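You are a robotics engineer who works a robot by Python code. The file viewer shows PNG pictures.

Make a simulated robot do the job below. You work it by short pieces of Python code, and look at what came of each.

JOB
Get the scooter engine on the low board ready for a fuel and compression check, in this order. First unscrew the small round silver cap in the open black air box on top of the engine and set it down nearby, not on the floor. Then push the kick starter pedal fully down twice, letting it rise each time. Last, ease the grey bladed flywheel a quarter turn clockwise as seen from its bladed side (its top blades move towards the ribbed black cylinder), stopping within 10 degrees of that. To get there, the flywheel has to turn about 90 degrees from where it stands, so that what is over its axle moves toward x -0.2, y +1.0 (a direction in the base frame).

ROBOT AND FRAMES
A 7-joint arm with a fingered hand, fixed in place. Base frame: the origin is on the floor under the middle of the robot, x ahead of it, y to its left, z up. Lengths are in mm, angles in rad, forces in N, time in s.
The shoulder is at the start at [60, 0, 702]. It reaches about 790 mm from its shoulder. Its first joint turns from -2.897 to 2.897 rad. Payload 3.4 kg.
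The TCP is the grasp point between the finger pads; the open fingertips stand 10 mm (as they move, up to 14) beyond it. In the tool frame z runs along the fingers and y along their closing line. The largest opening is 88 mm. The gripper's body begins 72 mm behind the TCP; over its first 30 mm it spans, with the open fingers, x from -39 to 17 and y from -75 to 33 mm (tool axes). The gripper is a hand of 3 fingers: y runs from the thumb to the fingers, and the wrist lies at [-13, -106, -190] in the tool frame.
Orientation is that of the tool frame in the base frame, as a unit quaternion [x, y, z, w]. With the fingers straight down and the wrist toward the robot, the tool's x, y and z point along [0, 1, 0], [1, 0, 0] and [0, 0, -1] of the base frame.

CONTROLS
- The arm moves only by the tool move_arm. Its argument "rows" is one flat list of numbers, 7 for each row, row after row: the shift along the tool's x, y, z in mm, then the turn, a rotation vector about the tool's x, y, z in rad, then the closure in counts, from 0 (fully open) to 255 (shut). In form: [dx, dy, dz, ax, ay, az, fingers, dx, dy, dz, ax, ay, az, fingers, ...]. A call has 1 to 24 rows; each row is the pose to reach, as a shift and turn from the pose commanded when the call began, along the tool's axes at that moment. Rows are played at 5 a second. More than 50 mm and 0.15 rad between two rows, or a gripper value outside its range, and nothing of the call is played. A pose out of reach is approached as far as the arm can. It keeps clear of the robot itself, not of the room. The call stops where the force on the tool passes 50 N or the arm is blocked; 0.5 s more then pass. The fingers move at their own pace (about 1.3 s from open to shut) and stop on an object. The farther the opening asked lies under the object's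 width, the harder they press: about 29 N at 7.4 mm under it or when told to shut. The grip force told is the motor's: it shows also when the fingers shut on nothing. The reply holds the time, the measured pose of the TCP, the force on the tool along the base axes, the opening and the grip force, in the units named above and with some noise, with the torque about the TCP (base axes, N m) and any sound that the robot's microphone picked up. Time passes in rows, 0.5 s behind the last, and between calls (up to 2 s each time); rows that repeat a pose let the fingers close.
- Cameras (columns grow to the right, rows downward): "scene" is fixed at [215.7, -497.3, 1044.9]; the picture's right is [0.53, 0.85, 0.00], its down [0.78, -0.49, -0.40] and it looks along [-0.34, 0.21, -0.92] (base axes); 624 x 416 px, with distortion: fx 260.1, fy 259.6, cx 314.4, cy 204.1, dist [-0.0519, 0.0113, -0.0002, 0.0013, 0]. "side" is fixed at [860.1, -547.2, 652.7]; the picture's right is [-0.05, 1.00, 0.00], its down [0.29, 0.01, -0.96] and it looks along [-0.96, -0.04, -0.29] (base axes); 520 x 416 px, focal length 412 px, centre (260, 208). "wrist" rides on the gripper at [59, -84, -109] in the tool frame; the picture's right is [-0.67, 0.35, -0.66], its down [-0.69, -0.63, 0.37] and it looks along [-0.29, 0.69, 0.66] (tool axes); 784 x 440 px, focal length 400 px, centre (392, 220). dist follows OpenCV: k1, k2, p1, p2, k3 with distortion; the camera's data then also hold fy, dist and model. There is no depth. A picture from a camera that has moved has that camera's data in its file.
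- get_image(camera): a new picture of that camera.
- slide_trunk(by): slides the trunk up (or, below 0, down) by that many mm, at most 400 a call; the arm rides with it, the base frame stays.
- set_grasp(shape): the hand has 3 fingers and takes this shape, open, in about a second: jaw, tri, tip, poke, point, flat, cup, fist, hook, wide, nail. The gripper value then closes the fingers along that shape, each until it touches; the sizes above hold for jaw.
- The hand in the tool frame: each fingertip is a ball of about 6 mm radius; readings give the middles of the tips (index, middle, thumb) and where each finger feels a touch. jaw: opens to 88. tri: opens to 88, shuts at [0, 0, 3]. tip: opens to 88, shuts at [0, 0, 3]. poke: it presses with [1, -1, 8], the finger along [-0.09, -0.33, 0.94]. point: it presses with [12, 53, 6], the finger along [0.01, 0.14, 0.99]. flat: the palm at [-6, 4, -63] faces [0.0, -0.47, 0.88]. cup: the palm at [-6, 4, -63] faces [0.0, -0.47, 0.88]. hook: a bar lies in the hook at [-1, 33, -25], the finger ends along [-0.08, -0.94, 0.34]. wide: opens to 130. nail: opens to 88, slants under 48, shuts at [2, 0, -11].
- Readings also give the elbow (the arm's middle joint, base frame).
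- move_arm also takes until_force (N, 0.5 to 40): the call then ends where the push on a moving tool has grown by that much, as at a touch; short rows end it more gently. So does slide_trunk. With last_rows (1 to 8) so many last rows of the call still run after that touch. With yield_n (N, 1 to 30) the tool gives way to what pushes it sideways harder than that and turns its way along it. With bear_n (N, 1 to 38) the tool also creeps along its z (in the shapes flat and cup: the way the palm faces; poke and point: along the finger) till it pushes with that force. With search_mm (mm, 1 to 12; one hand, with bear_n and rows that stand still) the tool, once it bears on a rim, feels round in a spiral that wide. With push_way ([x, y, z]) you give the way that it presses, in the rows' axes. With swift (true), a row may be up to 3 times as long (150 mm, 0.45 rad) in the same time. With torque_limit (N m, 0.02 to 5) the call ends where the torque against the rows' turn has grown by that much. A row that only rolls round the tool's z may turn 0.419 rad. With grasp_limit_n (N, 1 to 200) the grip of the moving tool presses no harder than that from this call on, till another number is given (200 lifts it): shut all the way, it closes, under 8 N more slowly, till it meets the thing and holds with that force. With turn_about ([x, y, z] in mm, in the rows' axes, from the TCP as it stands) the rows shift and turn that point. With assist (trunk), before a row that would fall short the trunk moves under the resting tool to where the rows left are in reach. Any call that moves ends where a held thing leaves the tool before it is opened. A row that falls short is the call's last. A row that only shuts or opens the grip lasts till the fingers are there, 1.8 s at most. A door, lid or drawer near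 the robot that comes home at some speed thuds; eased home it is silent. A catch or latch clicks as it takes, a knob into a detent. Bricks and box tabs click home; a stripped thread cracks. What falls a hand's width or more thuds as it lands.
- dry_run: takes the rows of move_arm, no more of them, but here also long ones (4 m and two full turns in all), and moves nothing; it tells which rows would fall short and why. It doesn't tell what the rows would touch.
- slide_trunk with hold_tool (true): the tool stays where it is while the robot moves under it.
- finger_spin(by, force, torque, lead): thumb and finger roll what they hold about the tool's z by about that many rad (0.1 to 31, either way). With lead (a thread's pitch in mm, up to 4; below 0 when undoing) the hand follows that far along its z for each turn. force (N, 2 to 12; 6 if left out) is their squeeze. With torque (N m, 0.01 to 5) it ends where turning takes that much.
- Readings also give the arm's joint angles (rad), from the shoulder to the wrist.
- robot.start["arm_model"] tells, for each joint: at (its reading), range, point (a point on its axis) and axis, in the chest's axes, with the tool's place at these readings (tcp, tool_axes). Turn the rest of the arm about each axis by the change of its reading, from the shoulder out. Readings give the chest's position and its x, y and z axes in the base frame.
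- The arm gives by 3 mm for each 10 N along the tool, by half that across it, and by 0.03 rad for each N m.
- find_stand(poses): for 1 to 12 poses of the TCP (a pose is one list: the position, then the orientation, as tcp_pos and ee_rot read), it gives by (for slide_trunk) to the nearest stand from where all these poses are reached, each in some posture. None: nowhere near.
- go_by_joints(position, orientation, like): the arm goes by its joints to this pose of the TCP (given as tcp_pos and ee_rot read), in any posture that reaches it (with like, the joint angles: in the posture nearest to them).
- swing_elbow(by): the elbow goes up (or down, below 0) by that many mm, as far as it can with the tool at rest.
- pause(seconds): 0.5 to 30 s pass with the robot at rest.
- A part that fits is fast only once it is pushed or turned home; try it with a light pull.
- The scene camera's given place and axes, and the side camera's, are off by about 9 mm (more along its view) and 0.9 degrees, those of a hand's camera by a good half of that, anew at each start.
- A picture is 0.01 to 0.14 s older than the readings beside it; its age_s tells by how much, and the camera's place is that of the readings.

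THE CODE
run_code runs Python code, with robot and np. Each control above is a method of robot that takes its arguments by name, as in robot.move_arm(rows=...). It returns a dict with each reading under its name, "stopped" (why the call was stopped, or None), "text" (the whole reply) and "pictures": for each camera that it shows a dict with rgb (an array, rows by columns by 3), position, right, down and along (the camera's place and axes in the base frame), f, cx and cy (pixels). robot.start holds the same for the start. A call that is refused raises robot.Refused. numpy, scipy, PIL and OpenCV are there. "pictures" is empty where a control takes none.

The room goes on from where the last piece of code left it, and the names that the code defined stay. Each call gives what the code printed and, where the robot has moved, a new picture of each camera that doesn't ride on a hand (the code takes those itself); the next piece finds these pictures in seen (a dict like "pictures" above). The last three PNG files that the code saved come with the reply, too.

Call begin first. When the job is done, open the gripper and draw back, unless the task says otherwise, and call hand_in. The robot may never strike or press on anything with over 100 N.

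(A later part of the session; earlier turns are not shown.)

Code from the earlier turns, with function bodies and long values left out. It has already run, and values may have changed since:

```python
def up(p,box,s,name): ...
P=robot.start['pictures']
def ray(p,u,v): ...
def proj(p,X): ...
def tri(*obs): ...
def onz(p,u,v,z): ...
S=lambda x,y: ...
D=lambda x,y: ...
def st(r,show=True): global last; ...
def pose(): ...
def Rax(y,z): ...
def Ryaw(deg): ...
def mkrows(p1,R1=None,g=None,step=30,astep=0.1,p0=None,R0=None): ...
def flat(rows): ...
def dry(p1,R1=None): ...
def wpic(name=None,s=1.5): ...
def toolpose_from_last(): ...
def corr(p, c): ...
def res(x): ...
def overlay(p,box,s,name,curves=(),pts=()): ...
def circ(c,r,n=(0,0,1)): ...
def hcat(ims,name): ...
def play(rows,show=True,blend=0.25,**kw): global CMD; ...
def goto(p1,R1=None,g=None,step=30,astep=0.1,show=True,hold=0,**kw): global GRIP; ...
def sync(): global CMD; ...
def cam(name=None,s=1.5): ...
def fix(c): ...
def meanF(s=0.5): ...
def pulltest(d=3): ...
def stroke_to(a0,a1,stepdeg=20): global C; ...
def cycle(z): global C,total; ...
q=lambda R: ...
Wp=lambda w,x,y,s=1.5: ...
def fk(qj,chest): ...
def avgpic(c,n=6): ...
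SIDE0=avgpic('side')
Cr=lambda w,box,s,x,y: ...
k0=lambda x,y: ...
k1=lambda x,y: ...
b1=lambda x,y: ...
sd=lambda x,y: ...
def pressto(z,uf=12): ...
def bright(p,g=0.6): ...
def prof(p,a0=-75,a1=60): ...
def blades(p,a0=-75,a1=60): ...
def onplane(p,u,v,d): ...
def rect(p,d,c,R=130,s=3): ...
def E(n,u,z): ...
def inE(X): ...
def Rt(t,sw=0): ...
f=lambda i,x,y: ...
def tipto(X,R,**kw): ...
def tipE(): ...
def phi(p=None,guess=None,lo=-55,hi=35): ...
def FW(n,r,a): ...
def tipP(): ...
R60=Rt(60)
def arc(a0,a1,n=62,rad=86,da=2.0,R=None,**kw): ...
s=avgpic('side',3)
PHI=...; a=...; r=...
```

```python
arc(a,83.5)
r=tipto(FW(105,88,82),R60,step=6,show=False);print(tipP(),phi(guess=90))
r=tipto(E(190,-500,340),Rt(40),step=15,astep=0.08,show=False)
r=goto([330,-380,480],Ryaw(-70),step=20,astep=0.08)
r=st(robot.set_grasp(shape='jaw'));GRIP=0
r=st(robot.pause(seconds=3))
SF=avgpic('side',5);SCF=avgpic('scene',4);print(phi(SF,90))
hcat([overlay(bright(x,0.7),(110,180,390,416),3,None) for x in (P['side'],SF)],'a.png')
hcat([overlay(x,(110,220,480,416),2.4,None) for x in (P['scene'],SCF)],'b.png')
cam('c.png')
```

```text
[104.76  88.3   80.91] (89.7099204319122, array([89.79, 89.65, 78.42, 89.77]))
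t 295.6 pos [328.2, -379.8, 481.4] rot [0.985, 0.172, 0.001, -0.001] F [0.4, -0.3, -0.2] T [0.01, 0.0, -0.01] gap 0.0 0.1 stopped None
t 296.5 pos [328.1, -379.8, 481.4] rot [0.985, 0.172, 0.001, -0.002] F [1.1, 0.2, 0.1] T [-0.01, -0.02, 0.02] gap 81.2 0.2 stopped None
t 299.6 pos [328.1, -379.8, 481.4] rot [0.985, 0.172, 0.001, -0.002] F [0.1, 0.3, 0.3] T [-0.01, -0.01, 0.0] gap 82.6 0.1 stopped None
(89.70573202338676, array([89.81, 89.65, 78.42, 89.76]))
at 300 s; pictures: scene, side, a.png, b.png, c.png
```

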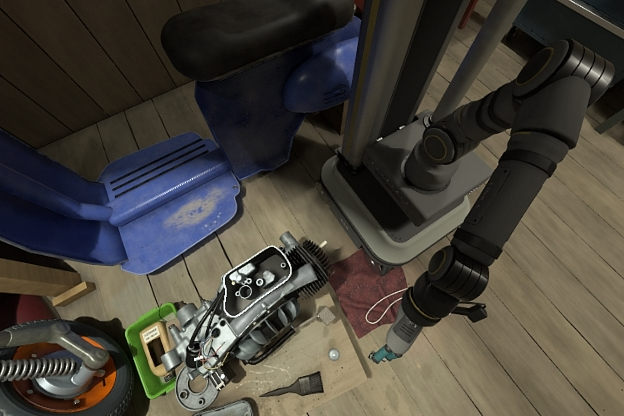

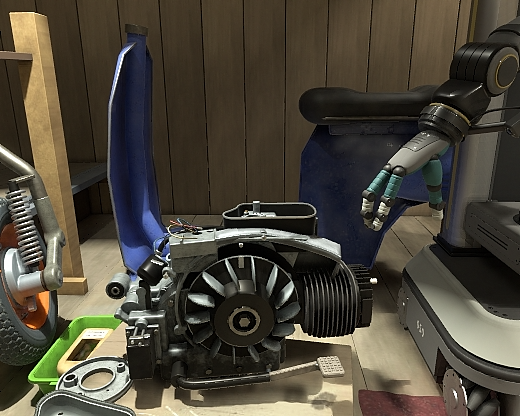

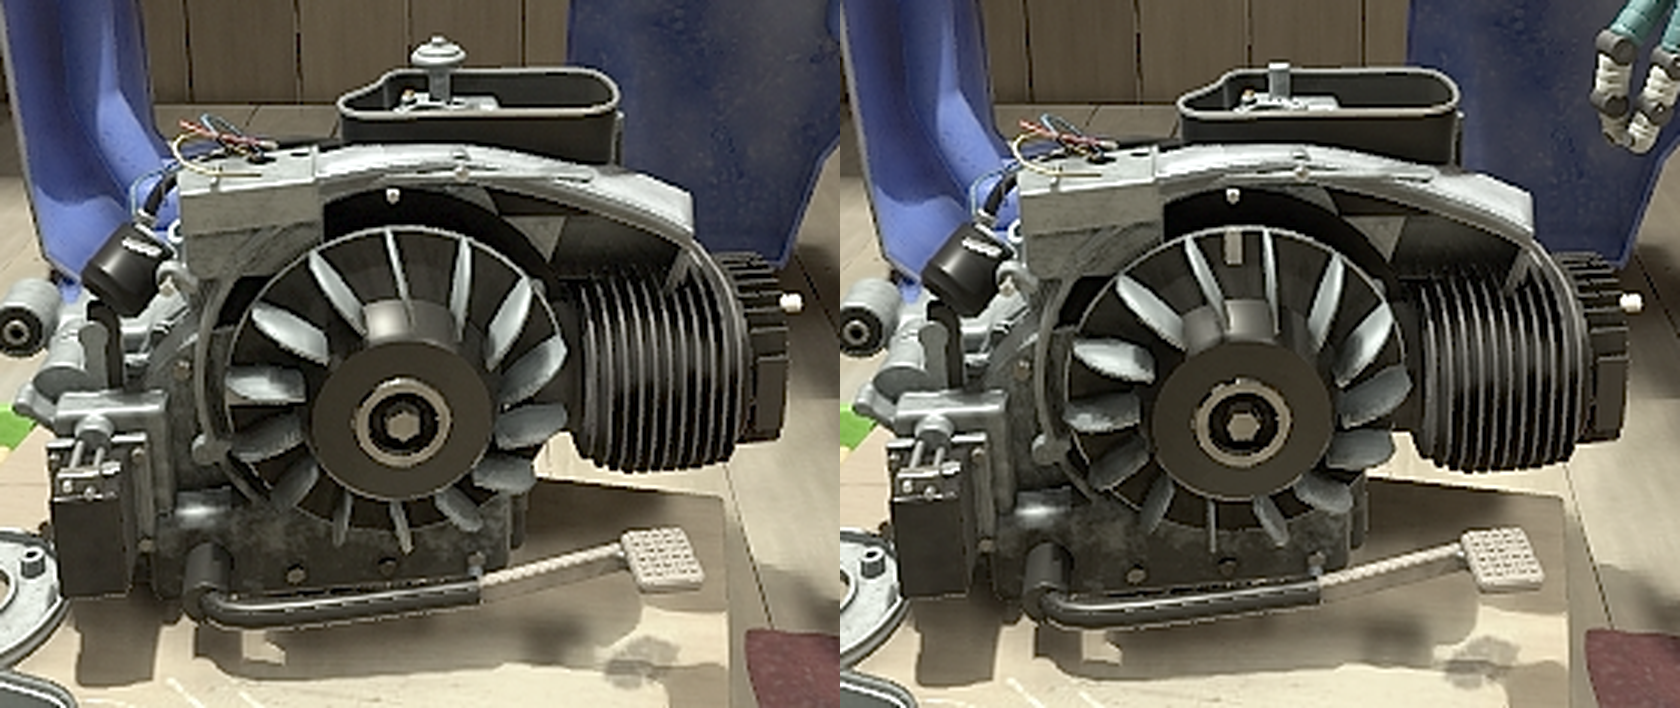

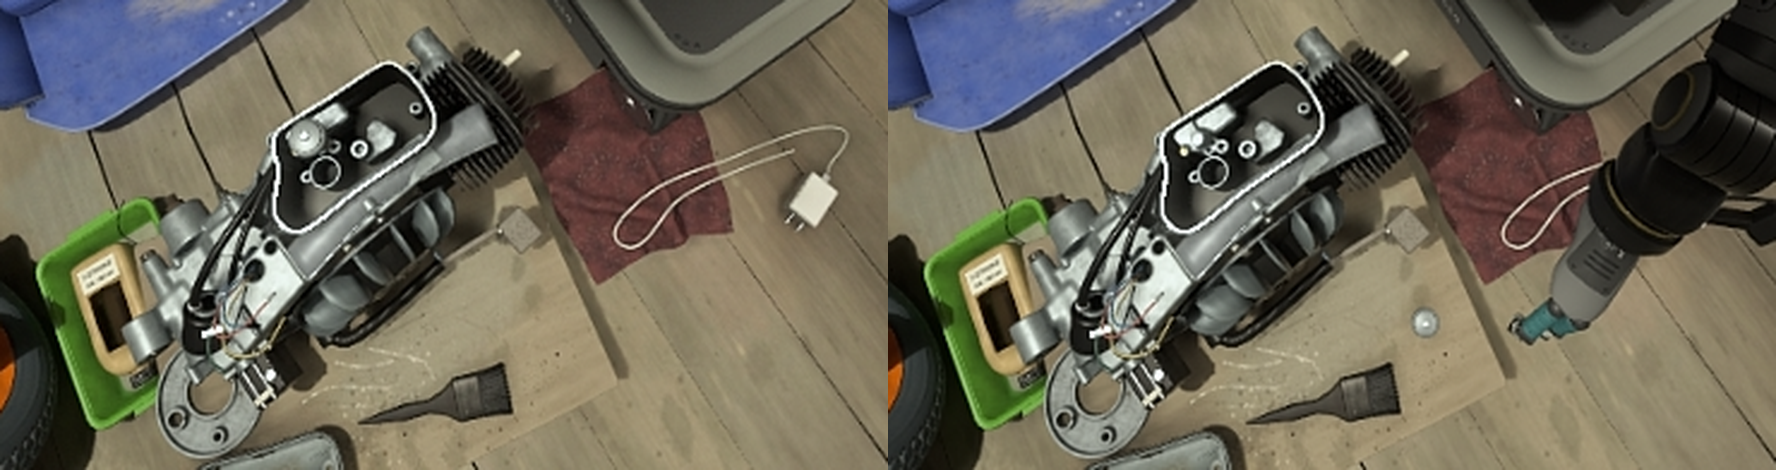

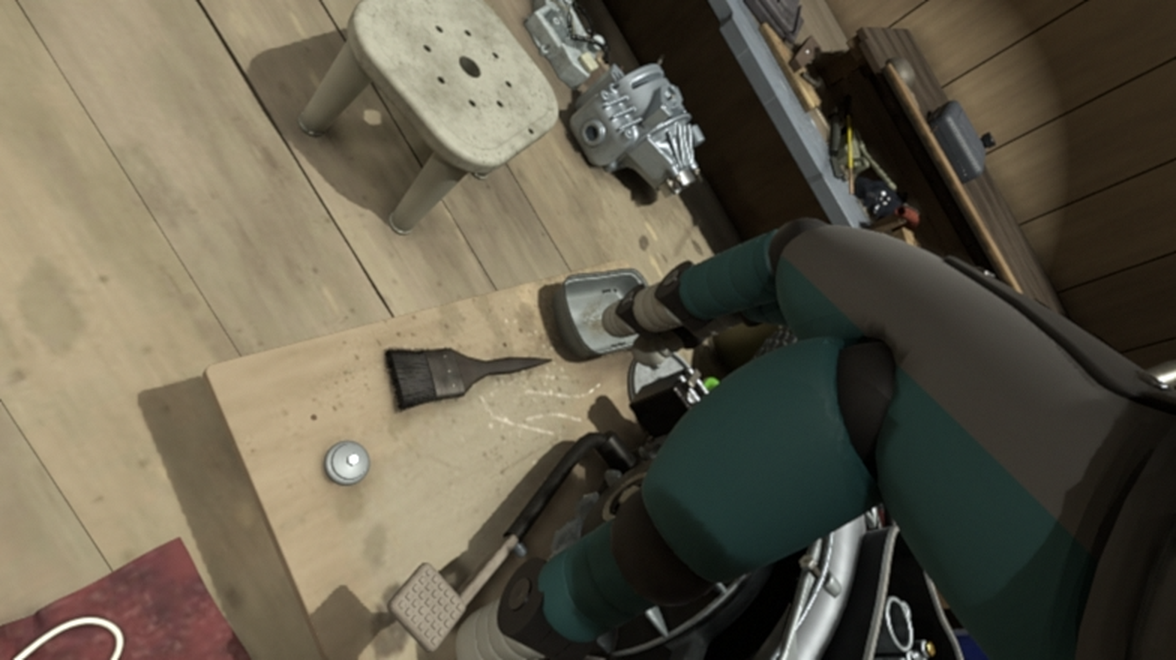

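Request:
hand_in()

```text
Handed in.
```

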